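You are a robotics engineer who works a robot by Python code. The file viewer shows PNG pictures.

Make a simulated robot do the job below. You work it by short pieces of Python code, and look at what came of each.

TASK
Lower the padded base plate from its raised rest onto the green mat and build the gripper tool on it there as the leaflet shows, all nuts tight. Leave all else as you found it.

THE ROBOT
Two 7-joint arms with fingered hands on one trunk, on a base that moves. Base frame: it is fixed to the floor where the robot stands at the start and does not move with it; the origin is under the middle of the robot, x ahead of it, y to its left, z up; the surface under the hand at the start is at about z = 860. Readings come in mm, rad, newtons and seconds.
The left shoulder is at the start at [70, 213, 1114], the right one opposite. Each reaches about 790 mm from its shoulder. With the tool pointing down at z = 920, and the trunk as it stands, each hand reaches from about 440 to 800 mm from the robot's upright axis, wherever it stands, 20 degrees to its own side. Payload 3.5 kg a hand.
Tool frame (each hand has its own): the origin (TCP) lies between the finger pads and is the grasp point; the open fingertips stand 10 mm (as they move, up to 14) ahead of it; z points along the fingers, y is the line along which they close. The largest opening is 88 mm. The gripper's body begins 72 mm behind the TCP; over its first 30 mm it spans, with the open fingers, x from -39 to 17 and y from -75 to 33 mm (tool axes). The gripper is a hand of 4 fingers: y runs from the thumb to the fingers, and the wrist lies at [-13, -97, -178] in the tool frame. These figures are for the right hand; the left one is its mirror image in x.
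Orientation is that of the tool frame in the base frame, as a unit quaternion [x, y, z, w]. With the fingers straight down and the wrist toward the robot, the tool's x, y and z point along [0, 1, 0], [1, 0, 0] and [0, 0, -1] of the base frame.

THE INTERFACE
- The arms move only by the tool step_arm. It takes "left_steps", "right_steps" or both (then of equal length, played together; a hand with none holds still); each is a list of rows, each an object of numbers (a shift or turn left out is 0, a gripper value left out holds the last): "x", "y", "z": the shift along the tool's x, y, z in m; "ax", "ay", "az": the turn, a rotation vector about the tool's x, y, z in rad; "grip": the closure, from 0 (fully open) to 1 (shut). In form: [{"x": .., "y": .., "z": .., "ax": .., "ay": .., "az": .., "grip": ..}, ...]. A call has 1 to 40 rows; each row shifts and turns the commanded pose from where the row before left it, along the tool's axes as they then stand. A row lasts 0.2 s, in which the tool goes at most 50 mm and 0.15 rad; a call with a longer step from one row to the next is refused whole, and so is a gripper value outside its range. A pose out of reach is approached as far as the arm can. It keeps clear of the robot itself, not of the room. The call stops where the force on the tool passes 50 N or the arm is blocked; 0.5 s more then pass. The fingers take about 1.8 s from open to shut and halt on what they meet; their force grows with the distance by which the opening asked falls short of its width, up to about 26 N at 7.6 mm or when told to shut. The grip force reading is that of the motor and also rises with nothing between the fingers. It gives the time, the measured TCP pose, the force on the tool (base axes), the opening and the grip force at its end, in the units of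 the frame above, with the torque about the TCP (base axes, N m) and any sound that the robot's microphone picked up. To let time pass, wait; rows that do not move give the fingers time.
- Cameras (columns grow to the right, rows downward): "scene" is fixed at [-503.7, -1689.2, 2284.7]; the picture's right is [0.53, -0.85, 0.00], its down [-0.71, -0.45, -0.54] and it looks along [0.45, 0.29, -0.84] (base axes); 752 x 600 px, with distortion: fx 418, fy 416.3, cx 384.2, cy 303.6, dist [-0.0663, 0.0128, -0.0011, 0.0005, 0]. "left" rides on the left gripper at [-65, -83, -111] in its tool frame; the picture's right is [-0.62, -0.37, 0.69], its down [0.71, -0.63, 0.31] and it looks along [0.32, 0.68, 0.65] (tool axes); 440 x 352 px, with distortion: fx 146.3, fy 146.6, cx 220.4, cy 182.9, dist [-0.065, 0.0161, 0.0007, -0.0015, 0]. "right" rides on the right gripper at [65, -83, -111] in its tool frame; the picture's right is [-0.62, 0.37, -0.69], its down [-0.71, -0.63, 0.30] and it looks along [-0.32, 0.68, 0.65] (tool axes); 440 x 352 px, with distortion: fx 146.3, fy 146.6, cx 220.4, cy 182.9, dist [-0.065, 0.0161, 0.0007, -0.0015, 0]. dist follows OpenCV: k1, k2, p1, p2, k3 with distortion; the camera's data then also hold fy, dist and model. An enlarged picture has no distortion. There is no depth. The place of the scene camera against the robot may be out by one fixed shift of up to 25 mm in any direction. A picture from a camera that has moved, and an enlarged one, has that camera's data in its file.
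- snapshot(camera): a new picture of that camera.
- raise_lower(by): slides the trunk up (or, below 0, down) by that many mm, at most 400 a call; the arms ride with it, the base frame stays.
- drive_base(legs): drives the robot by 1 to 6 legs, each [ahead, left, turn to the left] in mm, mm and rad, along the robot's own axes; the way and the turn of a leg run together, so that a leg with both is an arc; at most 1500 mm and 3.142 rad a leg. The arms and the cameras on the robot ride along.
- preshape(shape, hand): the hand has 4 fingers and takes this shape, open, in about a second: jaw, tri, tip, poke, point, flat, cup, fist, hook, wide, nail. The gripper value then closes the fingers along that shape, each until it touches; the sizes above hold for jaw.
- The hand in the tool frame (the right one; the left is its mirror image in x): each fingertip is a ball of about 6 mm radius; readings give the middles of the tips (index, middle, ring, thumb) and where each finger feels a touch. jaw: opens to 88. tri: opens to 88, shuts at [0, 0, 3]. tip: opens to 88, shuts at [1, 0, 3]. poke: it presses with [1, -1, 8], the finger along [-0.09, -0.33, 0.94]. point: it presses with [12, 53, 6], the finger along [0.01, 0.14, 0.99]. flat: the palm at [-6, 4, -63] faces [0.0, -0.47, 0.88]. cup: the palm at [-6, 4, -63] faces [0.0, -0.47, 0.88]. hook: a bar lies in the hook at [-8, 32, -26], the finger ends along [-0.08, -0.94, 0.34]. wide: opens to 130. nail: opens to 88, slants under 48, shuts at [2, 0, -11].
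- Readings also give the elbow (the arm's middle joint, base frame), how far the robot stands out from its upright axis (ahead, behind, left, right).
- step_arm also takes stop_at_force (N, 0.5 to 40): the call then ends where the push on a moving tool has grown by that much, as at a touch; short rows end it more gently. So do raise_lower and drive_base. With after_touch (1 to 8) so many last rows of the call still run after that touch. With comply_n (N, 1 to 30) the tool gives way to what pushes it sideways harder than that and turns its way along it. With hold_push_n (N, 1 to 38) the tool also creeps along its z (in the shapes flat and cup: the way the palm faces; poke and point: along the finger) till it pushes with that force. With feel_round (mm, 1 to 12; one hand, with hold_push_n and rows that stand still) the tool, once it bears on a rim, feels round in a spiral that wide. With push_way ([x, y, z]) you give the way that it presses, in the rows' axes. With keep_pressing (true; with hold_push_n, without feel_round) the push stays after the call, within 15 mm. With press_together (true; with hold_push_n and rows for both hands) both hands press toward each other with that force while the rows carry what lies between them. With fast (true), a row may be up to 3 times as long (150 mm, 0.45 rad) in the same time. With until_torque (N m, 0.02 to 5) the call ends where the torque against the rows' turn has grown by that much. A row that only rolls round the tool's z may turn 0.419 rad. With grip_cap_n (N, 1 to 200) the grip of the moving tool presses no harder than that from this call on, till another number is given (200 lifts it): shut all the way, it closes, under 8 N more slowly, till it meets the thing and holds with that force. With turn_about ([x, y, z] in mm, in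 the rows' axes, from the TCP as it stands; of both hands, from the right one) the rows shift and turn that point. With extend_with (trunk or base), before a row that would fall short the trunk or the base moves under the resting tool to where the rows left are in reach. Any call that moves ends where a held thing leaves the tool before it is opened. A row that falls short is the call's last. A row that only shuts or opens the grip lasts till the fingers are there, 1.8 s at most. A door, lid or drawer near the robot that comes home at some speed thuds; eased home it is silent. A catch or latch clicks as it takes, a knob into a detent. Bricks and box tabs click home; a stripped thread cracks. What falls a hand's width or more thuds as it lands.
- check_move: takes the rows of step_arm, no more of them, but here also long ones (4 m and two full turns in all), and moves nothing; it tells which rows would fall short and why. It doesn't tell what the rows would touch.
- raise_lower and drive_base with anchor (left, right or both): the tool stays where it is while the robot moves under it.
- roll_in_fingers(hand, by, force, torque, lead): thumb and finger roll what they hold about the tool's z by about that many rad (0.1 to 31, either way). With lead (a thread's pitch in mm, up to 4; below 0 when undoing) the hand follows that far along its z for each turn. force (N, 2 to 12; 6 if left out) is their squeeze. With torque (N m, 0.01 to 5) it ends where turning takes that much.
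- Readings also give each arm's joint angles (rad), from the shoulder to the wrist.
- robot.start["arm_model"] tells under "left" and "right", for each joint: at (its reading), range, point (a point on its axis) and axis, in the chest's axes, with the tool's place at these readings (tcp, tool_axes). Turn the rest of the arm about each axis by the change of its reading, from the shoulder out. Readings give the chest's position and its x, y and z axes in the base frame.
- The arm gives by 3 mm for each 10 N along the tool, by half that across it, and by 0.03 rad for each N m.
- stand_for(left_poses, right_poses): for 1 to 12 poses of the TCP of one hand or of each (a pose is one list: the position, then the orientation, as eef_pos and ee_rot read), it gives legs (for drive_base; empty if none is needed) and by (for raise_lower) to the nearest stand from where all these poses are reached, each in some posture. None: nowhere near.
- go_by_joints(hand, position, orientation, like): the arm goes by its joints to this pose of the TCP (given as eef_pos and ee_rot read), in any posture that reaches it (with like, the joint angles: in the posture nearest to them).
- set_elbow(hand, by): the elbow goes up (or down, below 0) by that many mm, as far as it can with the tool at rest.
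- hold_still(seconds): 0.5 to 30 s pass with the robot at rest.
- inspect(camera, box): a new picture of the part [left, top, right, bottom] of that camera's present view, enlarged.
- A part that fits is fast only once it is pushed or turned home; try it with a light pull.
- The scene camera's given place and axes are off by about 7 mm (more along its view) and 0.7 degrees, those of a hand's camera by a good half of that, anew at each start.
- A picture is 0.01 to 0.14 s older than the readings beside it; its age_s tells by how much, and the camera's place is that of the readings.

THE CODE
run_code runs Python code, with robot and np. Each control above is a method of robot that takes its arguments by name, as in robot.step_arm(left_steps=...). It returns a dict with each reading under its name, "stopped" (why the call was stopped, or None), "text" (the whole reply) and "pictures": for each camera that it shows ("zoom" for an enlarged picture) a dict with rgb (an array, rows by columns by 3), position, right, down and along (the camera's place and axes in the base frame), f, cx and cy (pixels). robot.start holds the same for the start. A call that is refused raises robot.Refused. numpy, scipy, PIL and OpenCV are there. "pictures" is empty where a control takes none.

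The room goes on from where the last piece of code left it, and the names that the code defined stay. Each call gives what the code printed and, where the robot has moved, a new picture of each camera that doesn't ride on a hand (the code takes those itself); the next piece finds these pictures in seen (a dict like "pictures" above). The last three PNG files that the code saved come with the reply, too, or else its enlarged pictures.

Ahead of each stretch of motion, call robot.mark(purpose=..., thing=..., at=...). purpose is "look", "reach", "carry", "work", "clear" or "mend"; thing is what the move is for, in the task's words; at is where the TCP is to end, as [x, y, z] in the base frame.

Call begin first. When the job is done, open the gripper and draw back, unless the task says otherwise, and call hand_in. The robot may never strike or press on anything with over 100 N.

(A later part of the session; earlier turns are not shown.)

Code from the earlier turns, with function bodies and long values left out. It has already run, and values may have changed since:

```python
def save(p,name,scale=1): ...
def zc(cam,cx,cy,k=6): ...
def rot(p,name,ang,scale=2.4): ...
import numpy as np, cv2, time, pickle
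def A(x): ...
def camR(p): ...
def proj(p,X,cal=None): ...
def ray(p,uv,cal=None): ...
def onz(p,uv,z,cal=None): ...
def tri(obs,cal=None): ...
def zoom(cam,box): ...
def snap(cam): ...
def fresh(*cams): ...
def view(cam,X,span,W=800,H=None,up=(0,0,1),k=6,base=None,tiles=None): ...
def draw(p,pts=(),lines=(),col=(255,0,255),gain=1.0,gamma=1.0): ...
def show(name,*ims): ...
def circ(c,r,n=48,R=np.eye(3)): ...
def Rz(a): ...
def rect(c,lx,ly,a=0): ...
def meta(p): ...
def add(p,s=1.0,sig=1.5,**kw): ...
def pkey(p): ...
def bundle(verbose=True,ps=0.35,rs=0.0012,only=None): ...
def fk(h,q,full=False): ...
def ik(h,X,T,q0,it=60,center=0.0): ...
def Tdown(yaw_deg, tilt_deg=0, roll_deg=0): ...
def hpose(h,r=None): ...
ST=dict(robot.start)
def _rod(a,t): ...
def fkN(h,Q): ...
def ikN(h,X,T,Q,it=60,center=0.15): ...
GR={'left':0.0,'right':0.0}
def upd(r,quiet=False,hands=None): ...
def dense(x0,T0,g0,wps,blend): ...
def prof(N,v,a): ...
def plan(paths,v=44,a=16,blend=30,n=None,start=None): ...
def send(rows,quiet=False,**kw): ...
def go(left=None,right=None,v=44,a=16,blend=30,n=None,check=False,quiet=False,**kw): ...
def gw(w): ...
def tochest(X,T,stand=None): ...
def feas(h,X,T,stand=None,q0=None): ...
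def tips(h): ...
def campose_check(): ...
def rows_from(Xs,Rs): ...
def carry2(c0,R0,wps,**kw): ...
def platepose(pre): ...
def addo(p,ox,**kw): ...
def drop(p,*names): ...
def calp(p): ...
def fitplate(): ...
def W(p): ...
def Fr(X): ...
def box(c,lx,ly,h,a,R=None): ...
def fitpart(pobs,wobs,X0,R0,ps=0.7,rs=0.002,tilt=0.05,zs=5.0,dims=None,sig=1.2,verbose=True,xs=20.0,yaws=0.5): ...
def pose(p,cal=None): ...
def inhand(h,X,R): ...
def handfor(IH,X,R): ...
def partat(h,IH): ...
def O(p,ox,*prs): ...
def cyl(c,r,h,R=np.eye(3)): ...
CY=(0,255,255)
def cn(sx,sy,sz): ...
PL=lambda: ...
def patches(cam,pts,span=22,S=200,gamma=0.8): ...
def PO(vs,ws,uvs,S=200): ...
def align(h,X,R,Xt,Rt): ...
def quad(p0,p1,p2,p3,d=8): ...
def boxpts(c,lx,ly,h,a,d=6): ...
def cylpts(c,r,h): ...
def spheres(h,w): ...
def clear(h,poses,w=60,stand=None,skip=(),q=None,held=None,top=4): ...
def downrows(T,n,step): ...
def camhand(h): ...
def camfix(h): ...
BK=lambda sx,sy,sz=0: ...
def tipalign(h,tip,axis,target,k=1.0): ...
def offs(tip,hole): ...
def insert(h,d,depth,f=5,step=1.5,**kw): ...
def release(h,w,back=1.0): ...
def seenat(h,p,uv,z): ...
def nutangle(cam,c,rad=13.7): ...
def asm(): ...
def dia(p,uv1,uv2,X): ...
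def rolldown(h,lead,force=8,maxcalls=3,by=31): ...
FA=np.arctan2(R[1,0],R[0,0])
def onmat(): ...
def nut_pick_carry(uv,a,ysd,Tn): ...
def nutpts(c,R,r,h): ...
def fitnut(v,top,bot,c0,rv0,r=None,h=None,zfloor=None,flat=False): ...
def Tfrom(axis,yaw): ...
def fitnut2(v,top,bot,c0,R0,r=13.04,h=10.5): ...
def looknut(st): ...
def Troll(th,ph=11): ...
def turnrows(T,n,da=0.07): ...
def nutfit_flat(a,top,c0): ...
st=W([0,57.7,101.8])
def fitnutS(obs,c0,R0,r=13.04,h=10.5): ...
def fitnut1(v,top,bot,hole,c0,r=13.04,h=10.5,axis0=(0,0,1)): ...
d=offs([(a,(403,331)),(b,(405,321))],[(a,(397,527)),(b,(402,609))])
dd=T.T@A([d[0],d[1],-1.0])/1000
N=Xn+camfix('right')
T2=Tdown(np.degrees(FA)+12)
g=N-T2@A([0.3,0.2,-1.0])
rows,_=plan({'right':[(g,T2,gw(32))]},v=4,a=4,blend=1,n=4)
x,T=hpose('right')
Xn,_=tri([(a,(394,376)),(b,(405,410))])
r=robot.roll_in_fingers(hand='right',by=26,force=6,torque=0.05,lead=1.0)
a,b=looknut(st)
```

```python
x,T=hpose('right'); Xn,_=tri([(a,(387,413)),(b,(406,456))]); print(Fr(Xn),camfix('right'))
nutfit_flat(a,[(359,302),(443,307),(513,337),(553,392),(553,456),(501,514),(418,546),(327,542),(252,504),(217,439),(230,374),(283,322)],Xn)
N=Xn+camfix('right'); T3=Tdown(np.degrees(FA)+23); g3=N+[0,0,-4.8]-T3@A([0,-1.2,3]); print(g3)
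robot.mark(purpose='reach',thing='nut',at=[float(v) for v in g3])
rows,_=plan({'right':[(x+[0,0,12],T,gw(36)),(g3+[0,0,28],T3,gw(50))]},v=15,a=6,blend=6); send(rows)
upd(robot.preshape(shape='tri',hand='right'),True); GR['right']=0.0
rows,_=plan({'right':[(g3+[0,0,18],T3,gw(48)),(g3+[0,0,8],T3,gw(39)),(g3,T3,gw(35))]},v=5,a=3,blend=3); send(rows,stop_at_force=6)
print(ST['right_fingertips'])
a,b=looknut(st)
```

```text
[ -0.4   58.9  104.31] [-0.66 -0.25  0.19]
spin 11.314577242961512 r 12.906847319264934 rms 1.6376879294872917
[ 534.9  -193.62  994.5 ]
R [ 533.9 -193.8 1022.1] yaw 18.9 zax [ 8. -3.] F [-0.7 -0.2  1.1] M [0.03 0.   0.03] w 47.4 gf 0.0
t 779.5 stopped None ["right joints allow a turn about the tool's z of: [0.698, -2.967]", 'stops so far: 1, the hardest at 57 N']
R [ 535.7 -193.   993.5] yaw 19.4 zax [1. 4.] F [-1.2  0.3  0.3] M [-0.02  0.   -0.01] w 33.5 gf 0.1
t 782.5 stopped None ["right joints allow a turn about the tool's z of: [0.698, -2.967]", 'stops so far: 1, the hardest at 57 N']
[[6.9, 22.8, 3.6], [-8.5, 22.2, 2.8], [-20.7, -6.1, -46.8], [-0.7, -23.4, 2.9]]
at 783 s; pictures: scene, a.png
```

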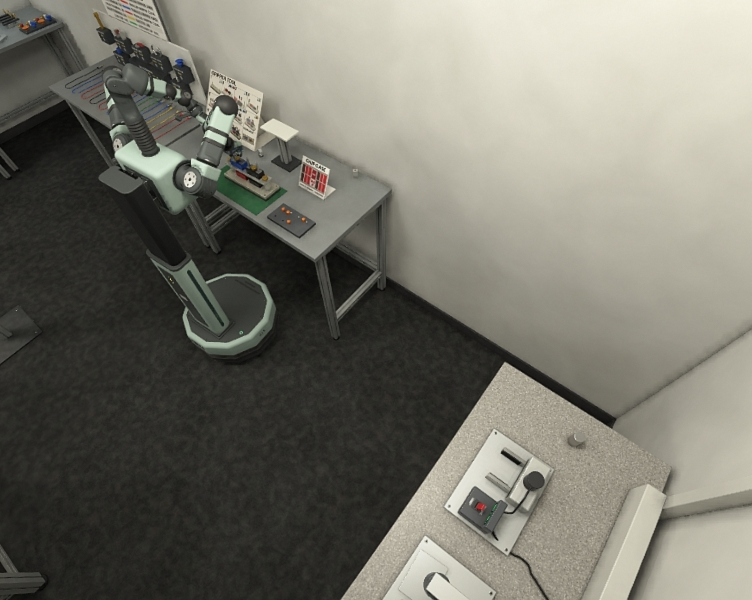

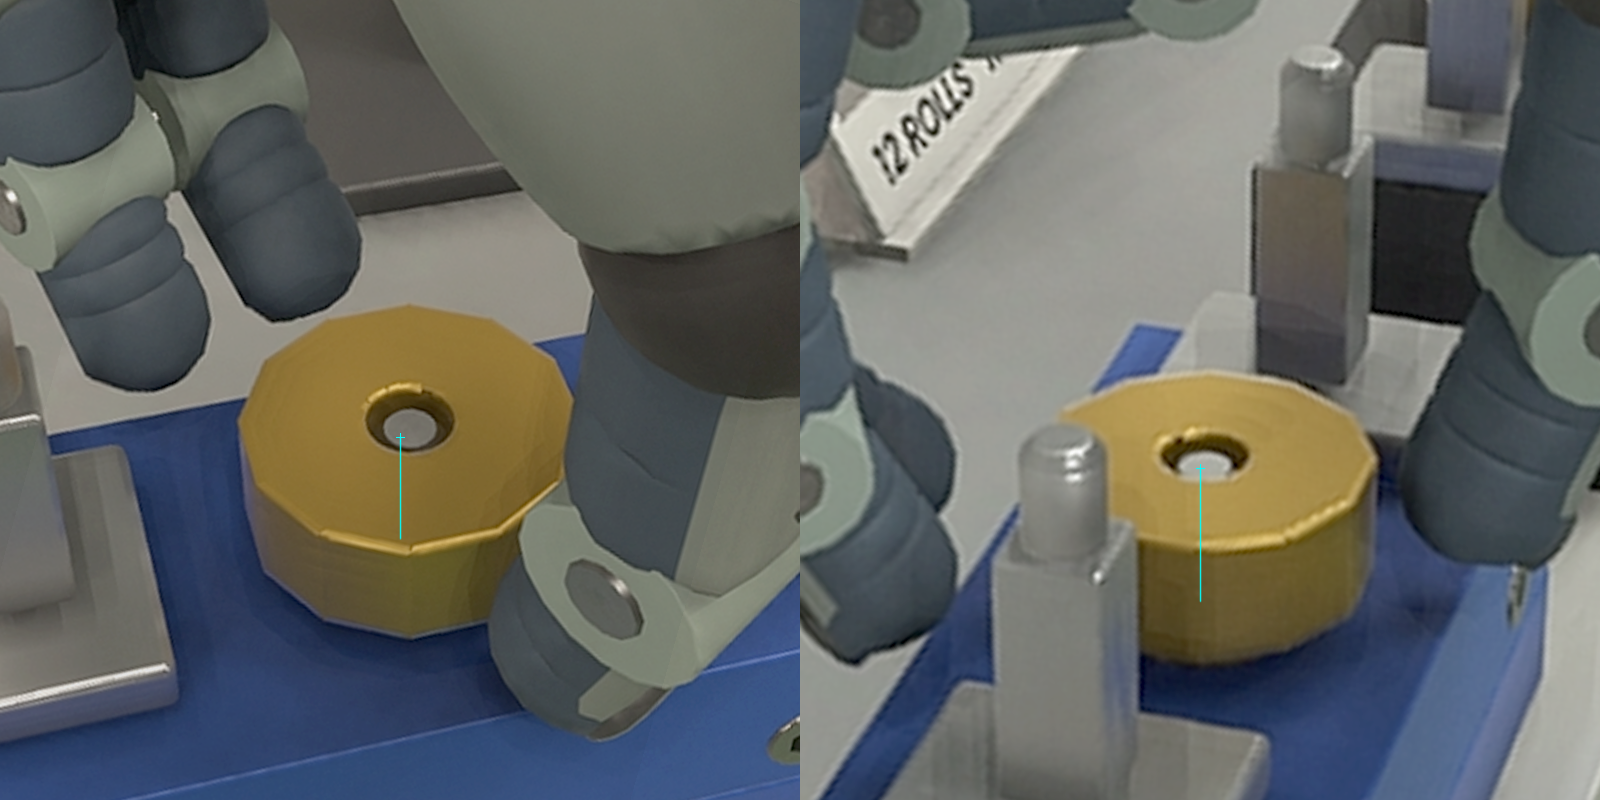

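```python
x,T=hpose('right'); Xn,_=tri([(a,(410,420)),(b,(406,456))])
Xn=nutfit_flat(a,[(410,305),(492,319),(553,362),(562,486),(409,551),(319,537),(257,487),(239,420),(266,360),(329,319)],Xn)
Nt=T.T@(Xn-camhand('right')); print(Nt)
e=(Nt-A([-0.7,-1.2,-1.8]))/1000
robot.mark(purpose='work',thing='nut',at=[float(v) for v in x])
send({'right':[dict(x=float(e[0]),y=float(e[1]),z=float(e[2]),grip=gw(31)),{'grip':1.0},{}]},grip_cap_n=26)
print(ST['right_fingertips'],ST['right_moment'])
x,T=hpose('right')
r=send({'right':turnrows(T,8,0.07)},until_torque=0.28,turn_about=[-0.5,-1.2,3])
print(ST['right_fingertips'],ST['right_moment'])
a,b=looknut(st)
```

```text
spin 10.80062735174137 r 13.063525947651646 rms 1.0588054445539543
[-1.99 -1.42 -0.42]
R [ 535.5 -194.9  991.1] yaw 19.4 zax [1. 4.] F [-1.7  0.4 -0.7] M [-0.02  0.    0.03] w 15.8 gf 25.8
t 784.5 stopped None ['left_mean force: [-0.05, -0.03, -0.47]', 'right_mean force: [-1.6, -0.13, -0.08]', 'right_touch: [[4.6, 10.7, 2.6], [-5.1, 11.9, 3.5], -, [0.4, -11.8, 1.7]]', "right joints allow a turn about the tool's z of: [0.698, -2.967]", 'stops so far: 1, the hardest at 57 N']
[[6.5, 13.6, 2.7], [-6.1, 13.9, 2.3], [-20.9, -5.8, -51.4], [1.2, -16.1, 1.8]] [-0.02, 0.0, 0.03]
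R [ 535.  -194.8  991.2] yaw -12.3 zax [0. 0.] F [-2.5 -1.2 -0.7] M [0.01 0.   0.08] w 14.6 gf 25.5
t 786.4 stopped None ['right_touch: [[7.8, 11.7, 2.9], [-5.8, 10.6, 3.2], -, [-0.7, -12.1, 2.0]]', "right joints allow a turn about the tool's z of: [0.175, -3.491]", 'stops so far: 1, the hardest at 57 N']
[[8.2, 14.2, 3.0], [-7.4, 12.5, 3.1], [-21.1, -3.2, -54.8], [-2.0, -15.2, 1.7]] [0.01, 0.0, 0.08]
at 786 s; pictures: scene, a.png
```

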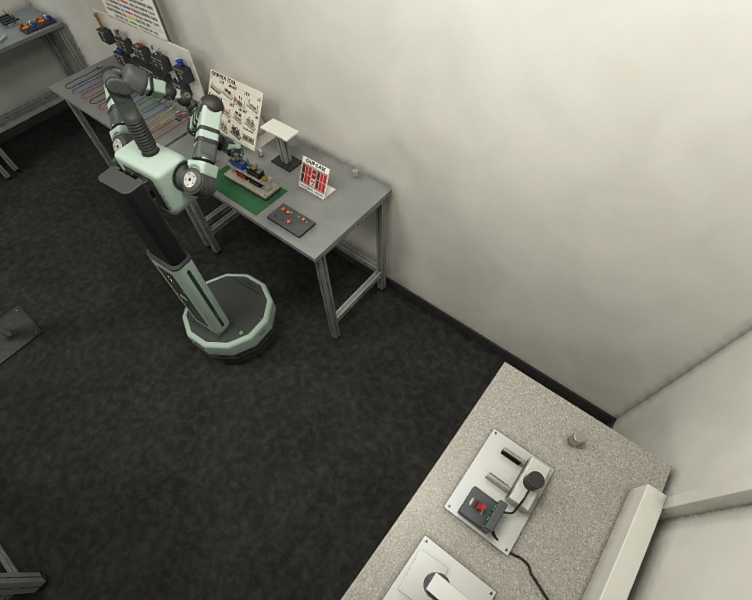

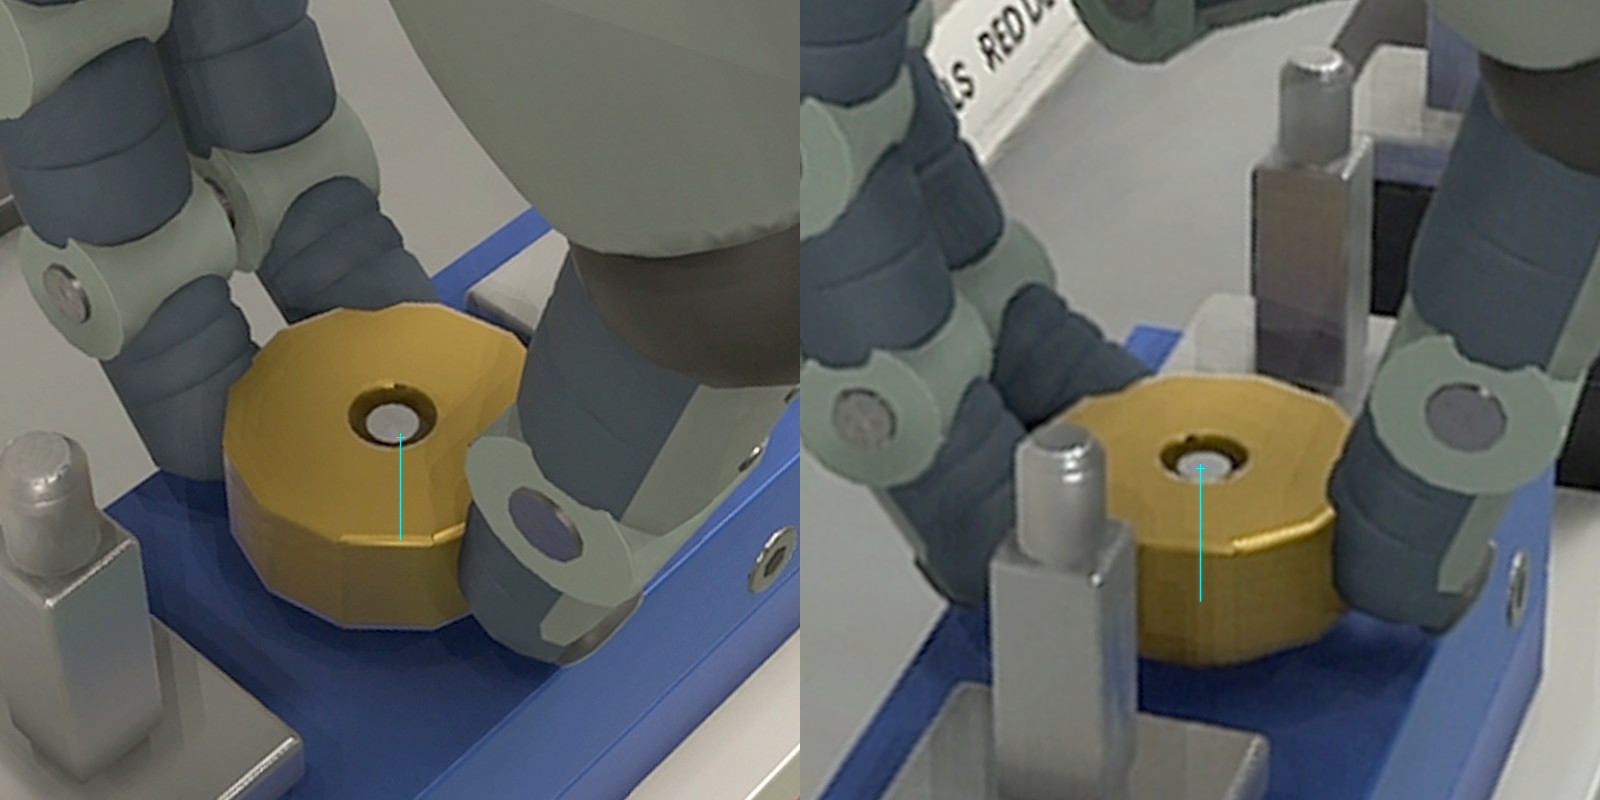

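```python
x,T=hpose('right')
r=send({'right':turnrows(T,5,0.07)+[{},{},{}]},until_torque=0.2,turn_about=[-0.5,-1.2,3])
print(ST['right_fingertips'],ST['right_moment'])
a,b=looknut(st)
```

```text
R [ 535.  -195.3  991.2] yaw -32.6 zax [0. 0.] F [-3.8  0.2 -0.2] M [0.01 0.03 0.16] w 15.0 gf 26.2
t 788.1 stopped None ['left_mean force: [0.27, -0.03, 0.16]', 'right_mean force: [-2.84, 0.58, -0.22]', 'right_touch: [[5.8, 11.0, 3.5], [-6.0, 10.5, 2.4], -, [0.4, -12.1, 2.5]]', "right joints allow a turn about the tool's z of: [0.0, -3.84]", 'stops so far: 1, the hardest at 57 N']
[[5.1, 14.0, 3.5], [-7.4, 12.1, 2.3], [-21.1, -3.2, -54.8], [-0.8, -15.5, 2.0]] [0.01, 0.03, 0.16]
at 788 s; pictures: scene, a.png
```

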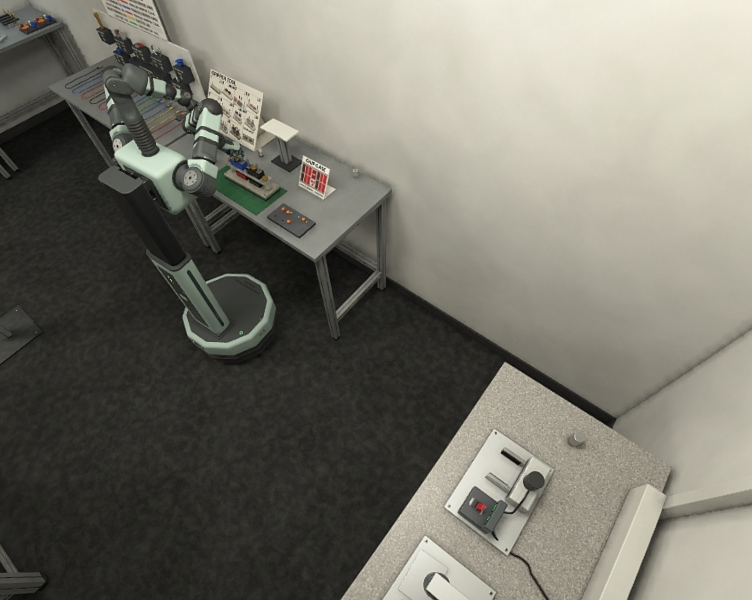

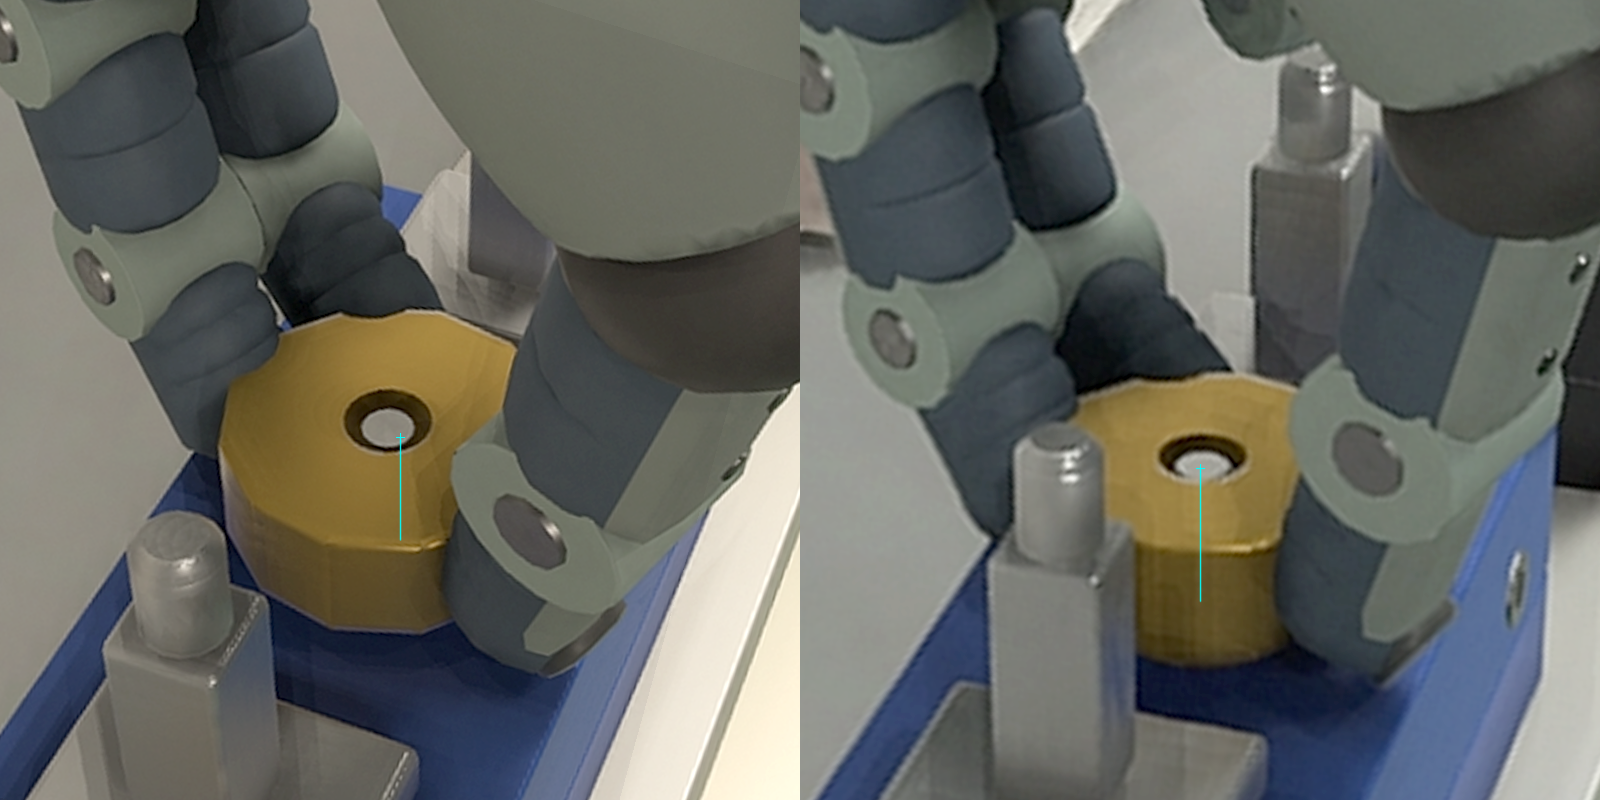

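```python
x,T=hpose('right'); gN=A([534.6,-194.9,991.3])
def regrip(gN,Tnew,w=33):
    x,T=hpose('right'); send({'right':[{'grip':gw(w)}]},quiet=True)
    rows,_=plan({'right':[(gN,Tnew,gw(w))]},v=25,a=14,blend=2); send(rows,quiet=True)
    send({'right':[{'grip':1.0},{},{}]},grip_cap_n=26); print(ST['right_fingertips'])
regrip(gN,T3)
fresh('right'); a0=view('right',st+[0,0,4],60,800,800)
x,T=hpose('right')
r=send({'right':turnrows(T,6,0.07)+[{},{},{}]},until_torque=0.3,turn_about=[-0.5,-1.2,3])
print(ST['right_fingertips'],ST['right_moment'])
fresh('right'); a2=view('right',st+[0,0,4],60,800,800)
show('a.png',*[draw(v_,[],[],gamma=0.7) for v_ in (a0,a2)])
```

```text
R [ 535.5 -195.6  991. ] yaw 19.3 zax [-4. -2.] F [-0.2 -0.7 -0.3] M [-0.03 -0.06  0.01] w 15.0 gf 17.8
t 794.8 stopped None ['left_mean force: [0.01, 0.03, -0.12]', 'right_mean force: [1.18, -0.17, 0.1]', 'right_touch: [[6.7, 11.0, 3.5], [-7.1, 11.7, 3.5], -, [0.3, -10.0, 1.7]]', "right joints allow a turn about the tool's z of: [0.698, -2.967]", 'stops so far: 1, the hardest at 57 N']
[[9.0, 13.0, 3.3], [-8.7, 13.0, 3.5], [-21.5, -6.5, -52.6], [0.3, -15.5, 2.0]]
R [ 535.2 -195.6  990.5] yaw -4.5 zax [4. 1.] F [-1.2 -2.9  0.3] M [0.01 0.   0.21] w 13.4 gf 25.9
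t 797.6 stopped None ['left_mean force: [0.12, 0.05, -0.03]', 'right_mean force: [-1.09, -1.37, 0.13]', 'right_touch: [[4.4, 12.1, 3.3], [-8.1, 8.2, 2.2], -, [-0.8, -11.4, 1.7]]', "right joints allow a turn about the tool's z of: [0.349, -3.316]", 'stops so far: 1, the hardest at 57 N']
[[5.0, 14.7, 3.2], [-12.1, 9.5, 1.1], [-21.2, -2.9, -55.0], [-2.6, -14.8, 2.3]] [0.01, 0.0, 0.21]
at 798 s; pictures: scene, a.png
```

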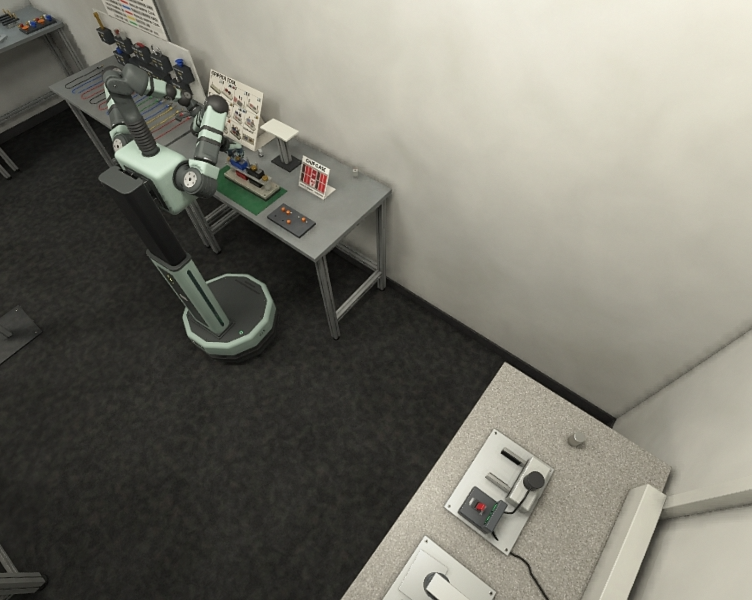

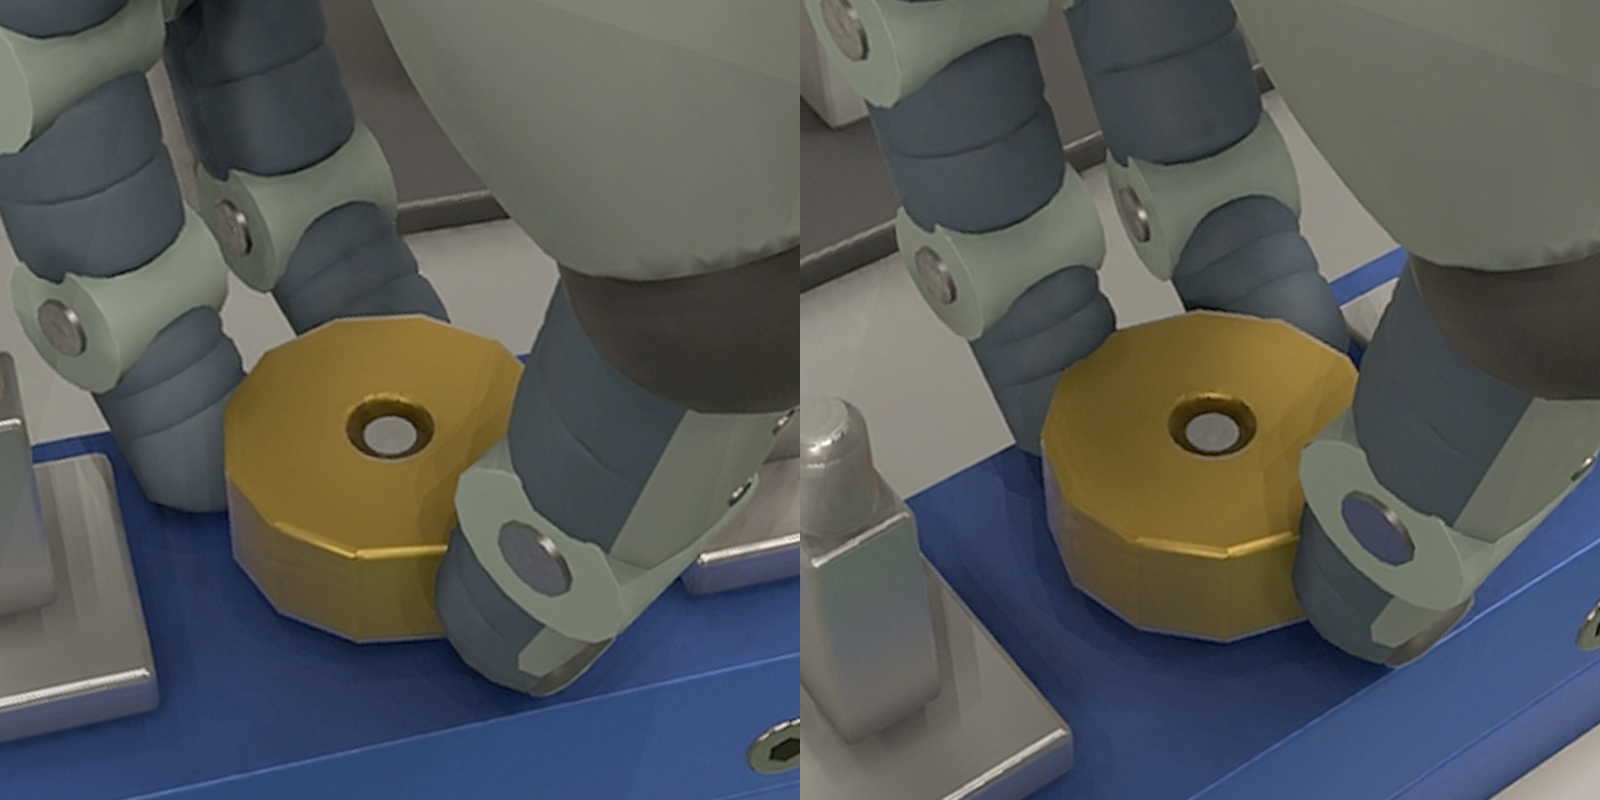

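```python
robot.mark(purpose='clear',thing='nut',at=[545,-420,1065])
send({'right':[{'grip':gw(36)}]}); print(ST['right_fingertips'])
fresh('left','right','scene')
# leaflet plane
Lb0=A([727,-87,862]); Lb1=A([766,338,862]); Lt0=A([872,-100,1126])
def leaf(u,v): return Lb0+(Lb1-Lb0)*u+(Lt0-Lb0)*v
v1=view('left',leaf(0.36,0.17),130,900,800); v2=view('left',leaf(0.62,0.17),130,900,800)
show('a.png',draw(v1,[],[]),draw(v2,[],[]))
h1=view('left',A([601,105,885]),80,800,800); p1=view('left',A([554,40,885]),80,800,800)
show('b.png',draw(h1,[],[],gamma=0.8),draw(p1,[],[],gamma=0.8))
h2=view('right',A([720,-145,885]),80,800,800); h2l=view('left',A([720,-145,885]),80,800,800)
show('c.png',draw(h2,[],[],gamma=0.8),draw(h2l,[],[],gamma=0.8))
```

```text
R [ 534.7 -194.7  990. ] yaw -4.8 zax [4. 1.] F [ 0.1  0.  -0.6] M [-0.01  0.01 -0.01] w 36.3 gf 0.0
t 799.3 stopped None ['left_mean force: [-0.16, 0.1, 0.24]', 'right_mean force: [-0.26, -0.94, -0.35]', "right joints allow a turn about the tool's z of: [0.349, -3.316]", 'stops so far: 1, the hardest at 57 N']
[[7.9, 24.1, 3.4], [-8.8, 24.1, 2.9], [-21.0, -6.2, -47.1], [-0.2, -24.6, 2.8]]
at 799 s; pictures: scene, a.png, b.png, c.png
```

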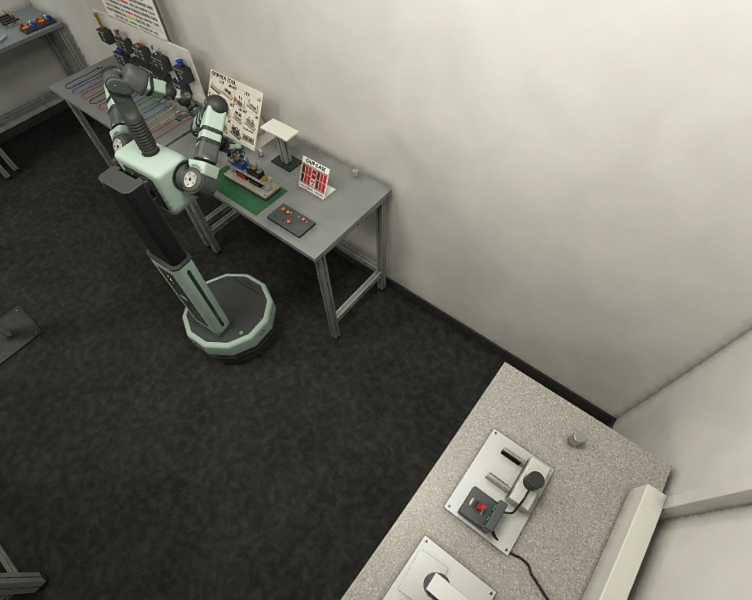

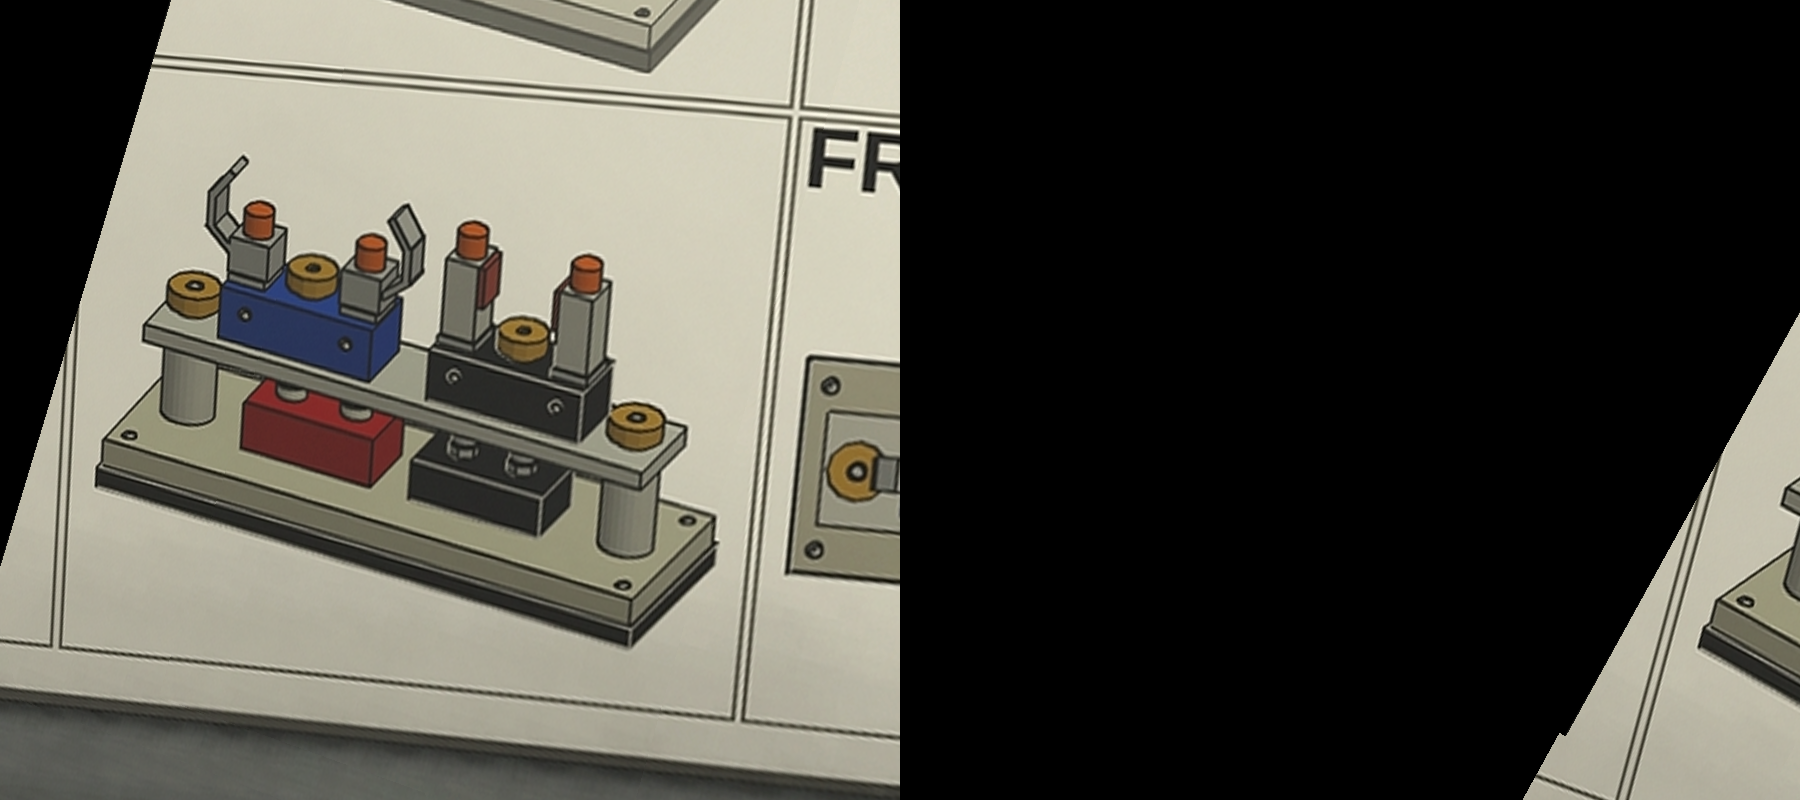

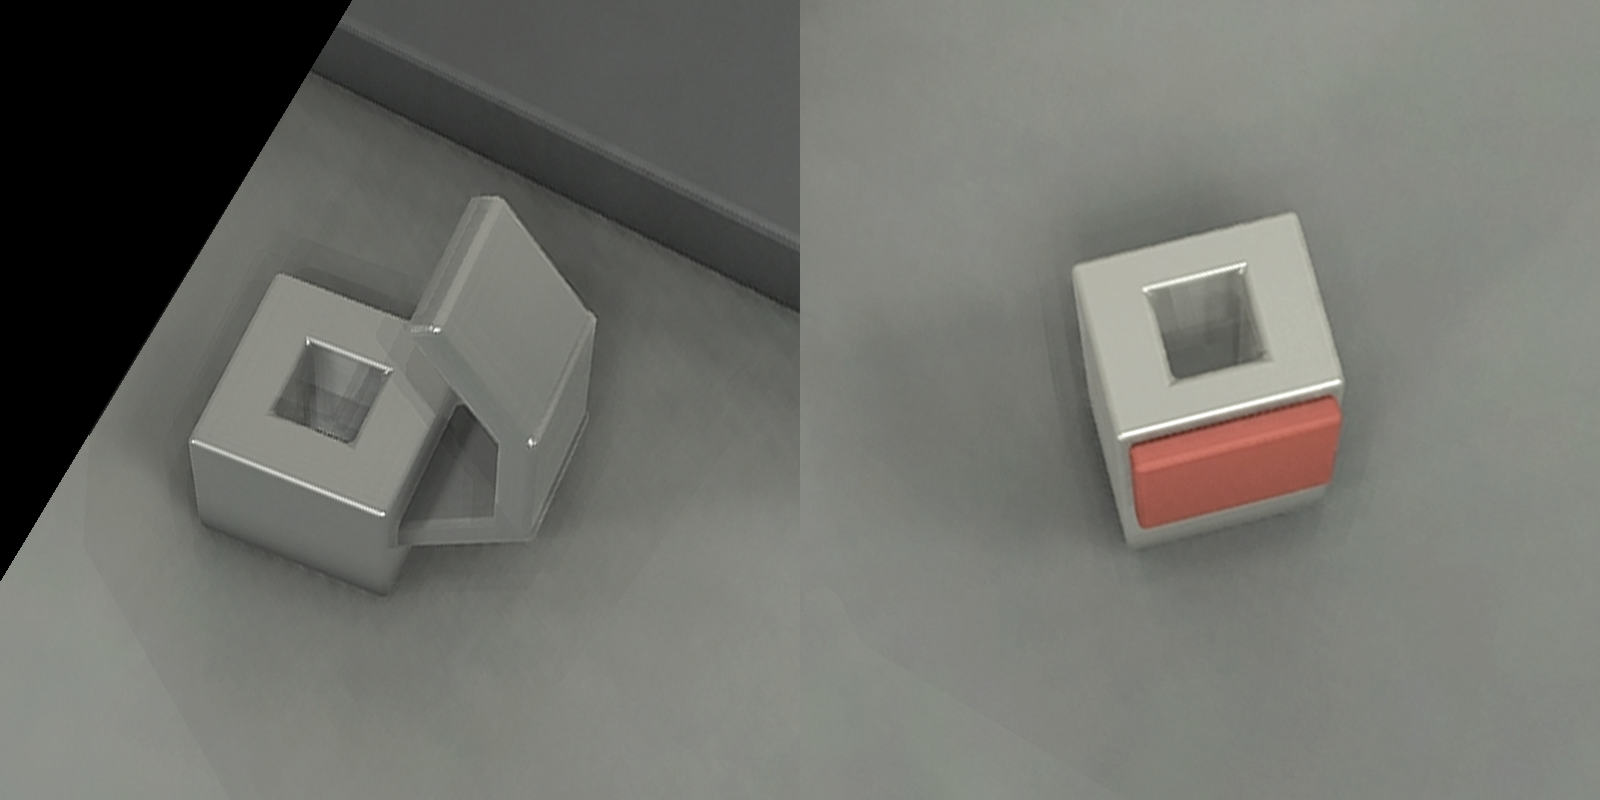

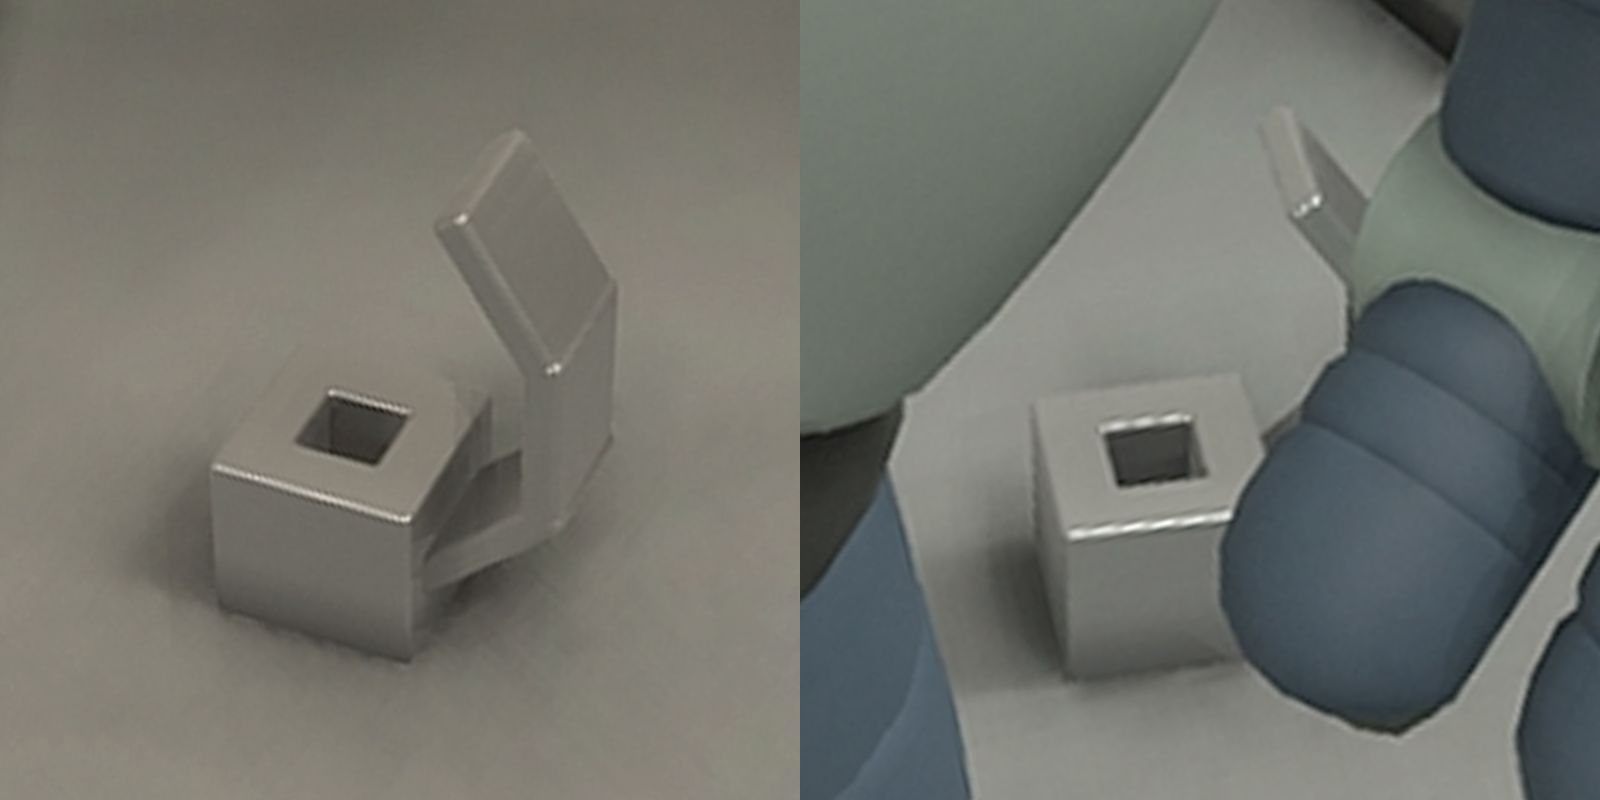

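```python
def T2v(u1,u2): X,e=tri([(h2,u1),(h2l,u2)]); print(X.round(1),A(e).round(2)); return X
NL=T2v((213,467),(270,537)); BL=T2v((219,607),(268,677))
H=[T2v(u,v) for u,v in (((330,390),(299,424)),((413,412),(392,414)),((377,466),(410,478)),((293,441),(314,488)))]
FRr=T2v((490,397),(440,376)); tipn=T2v((466,219),(520,203)); tipf=T2v((520,130),(484,107))
zt=np.mean([h_[2] for h_ in H]); print('top',zt)
def yawfit(v,uvs,z):
    P_=A([onz(v,u,z) for u in uvs]); c_=P_.mean(0); 
    e=[P_[(i+1)%4]-P_[i] for i in range(4)]; an=[np.degrees(np.arctan2(d[1],d[0])) for d in e]
    print(c_.round(1),'sides',[round(float(np.linalg.norm(d)),1) for d in e],'ang',np.round(an,1),'mean',np.round(np.degrees(np.angle(np.sum([np.exp(4j*np.radians(t)) for t in an]))/4),1)); return c_
c2_=yawfit(h2,[(213,467),(410,521),(490,397),(300,345)],zt); yawfit(h2,[(330,390),(413,412),(377,466),(293,441)],zt)
ya=np.radians(-25); Rh=Rz(ya)
print('tip in part frame',Rh.T@(tipn-c2_),Rh.T@(tipf-c2_))
c1_=yawfit(h1,[(191,442),(385,516),(465,347),(278,273)],880.7); yawfit(h1,[(307,339),(394,371),(355,447),(268,415)],880.7)
cp=yawfit(p1,[(318,438),(543,381),(497,212),(273,267)],904.6); yawfit(p1,[(342,289),(448,262),(472,358),(368,386)],904.6)
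def onplane(v,uv,P0,n):
    o,dv=ray(v,uv); return o+dv*((P0-o)@n)/(dv@n)
n=Rh[:,0]; P0=c2_+n*(Rh.T@(tipn-c2_))[0]
print('arm profile',[ (Rh.T@(onplane(h2,u,P0,n)-c2_)).round(1).tolist() for u in[(437,224),(466,219),(556,372),(524,375),(555,531),(524,513),(425,590),(420,562)]])
```

```text
[ 716.5 -126.   880. ] [0.29 0.29]
[ 717.5 -125.9  860.2] [0.22 0.22]
[ 728.1 -138.4  880. ] [0.07 0.07]
[ 723.3 -146.5  880.4] [0.18 0.18]
[ 715.  -142.2  880.2] [0.46 0.46]
[ 720.1 -134.1  879.7] [0.43 0.43]
[ 725.6 -154.6  879.9] [0.27 0.27]
[ 708.3 -150.1  915. ] [0.58 0.58]
[ 721.5 -156.4  915.6] [0.44 0.44]
top 880.0680436851327
[ 721.4 -140.4  880.1] sides [21.3, 20.9, 21.4, 21.3] ang [-116.8  -27.4   62.1  153. ] mean -27.3
[ 722.1 -140.4  880.1] sides [9.2, 9.2, 9.3, 8.9] ang [-116.9  152.6   61.1  -28.1] mean -27.8
tip in part frame [ -7.79 -14.35  34.9 ] [  6.8  -14.54  35.57]
[600.7 112.8 880.7] sides [21.3, 20.9, 21.3, 21.5] ang [ -87.4    2.5   91.1 -177.5] mean 2.1
[600.8 112.7 880.7] sides [9.7, 9.6, 9.6, 9.6] ang [ -87.2 -178.7   93.1    2.1] mean 2.3
[555.5  39.1 904.6] sides [21.5, 17.2, 21.8, 17.2] ang [ -79.7    9.3  100.1 -169.8] mean 10.0
[555.5  39.2 904.6] sides [10.3, 9.7, 10.0, 9.8] ang [ -79.4 -171.5  101.2   10.1] mean 10.1
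arm profile [[-7.8, -11.7, 34.3], [-7.8, -14.5, 35.6], [-7.8, -23.7, 20.2], [-7.8, -20.5, 19.0], [-7.8, -24.2, 0.5], [-7.8, -20.9, 1.8], [-7.8, -10.7, -11.6], [-7.8, -10.1, -8.0]]
at 799 s; pictures: none, as the robot has not moved
```

```python
x,T=hpose('right'); xl,Tl=hpose('left')
H2=A([721.6,-140.4,880.3]); Th=Tdown(-27.5)
OBSR=A([545,-425,1062]); TOBS=Tdown(98)
RP=[(x+[0,0,35],T),(x+[5,-15,80],Tdown(5)),([548,-330,1078],Tdown(55)),(OBSR,TOBS)]
LP=[([600,-40,1034],Tdown(-66),gw(28)),([690,-112,985],Tdown(-38),gw(40)),(H2+[0,0,45],Th,gw(42))]
rows,P=plan({'right':RP,'left':LP},v=36,a=10,blend=20); print(len(rows['left']))
clear('right',P['right'],36); clear('left',P['left'],42,skip=('hook2',))
print(robot.check_move(left_steps=rows['left']+[{'z':0.049}],right_steps=rows['right']+[{}])['text'])
pl,pr_=A(P['left'][0]),A(P['right'][0]); print(np.linalg.norm(pl-pr_,axis=1).round())
print(feas('left',H2,Th))
```

```text
21
right rows 21 joint margin 0.21 [('blue', (1, 'finger', 0)), ('blackb', (27, 'thumb', 8)), ('top', (29, 'thumb', 0)), ('sL', (48, 'finger', 0))]
left rows 21 joint margin 0.47 [('leaflet', (34, 'finger', 19)), ('shelf', (43, 'body', 18)), ('blue', (51, 'camera', 20)), ('sL', (78, 'camera', 21))]
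every row is in reach
left fingertips at the last pose, as now bent (base frame): [[732.0, -156.0, 873.0], [739.0, -143.0, 873.0], [726.0, -120.0, 922.0], [707.0, -134.0, 874.0]]
right fingertips at the last pose, as now bent (base frame): [[537.0, -403.0, 1058.0], [551.0, -401.0, 1059.0], [569.0, -429.0, 1109.0], [551.0, -451.0, 1060.0]]
[181. 180. 175. 176. 184. 196. 208. 218. 229. 240. 251. 262. 273. 284. 294. 305. 317. 330. 344. 353. 359. 362.]
err 0 margin 0.78 q [ 1.58  0.38  1.08  1.26  0.53  0.13 -1.13] elbow [ 454.   72. 1210.]
at 799 s; pictures: scene
```

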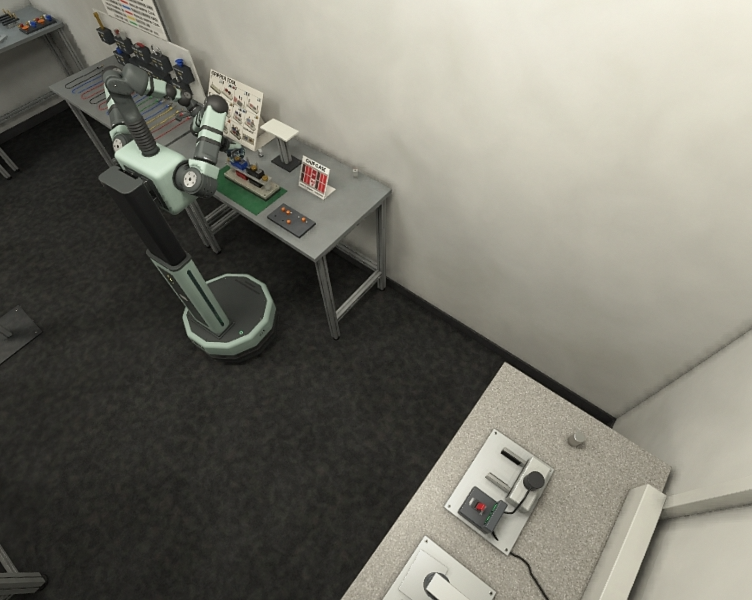

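```python
robot.mark(purpose='reach',thing='curved finger',at=[float(v) for v in H2+[0,0,-4]])
send(rows); print(ST['left_fingertips'])
fresh('left','right')
a=view('left',H2+[0,0,0],70,900,900); b=view('right',H2,90,700,700)
def hookl(c,R,top=True):
    L=box(c,21.3,21.3,19,0,R)+[c+rect([0,0,0],9.2,9.2)@R.T]
    pr=A([(-10.7,-11.6),(-24.2,0.5),(-23.7,20.2),(-14.5,35.6),(-11.7,34.3)])
    for s in(-7.5,7.5): L.append(c+np.stack([0*pr[:,0]+s,pr[:,0],pr[:,1]],1)@R.T)
    return L
show('a.png',draw(a,[],hookl(H2,Rz(np.radians(-27.5))),col=CY,gamma=0.8),draw(b,[],hookl(H2,Rz(np.radians(-27.5))),col=CY,gamma=0.8))
```

```text
R [ 546.9 -424.9 1063.3] yaw 98.3 zax [-10.   1.] F [-0.7 -0.7  0.4] M [ 0.   -0.05 -0.01] w 36.3 gf 0.1
L [ 722.3 -142.1  925.9] yaw -27.7 zax [-7.  0.] F [ 0.1 -0.3  0. ] M [-0.02  0.01  0.  ] w 40.3 gf 0.1
t 804.6 stopped None ["left joints allow a turn about the tool's z of: [1.222, -1.396]", "right joints allow a turn about the tool's z of: [5.585, -1.745]", 'stops so far: 1, the hardest at 57 N']
[[-7.8, 26.0, 3.9], [7.1, 26.5, 3.5], [20.2, -6.1, -46.3], [-0.3, -26.4, 1.4]]
at 805 s; pictures: scene, a.png
```

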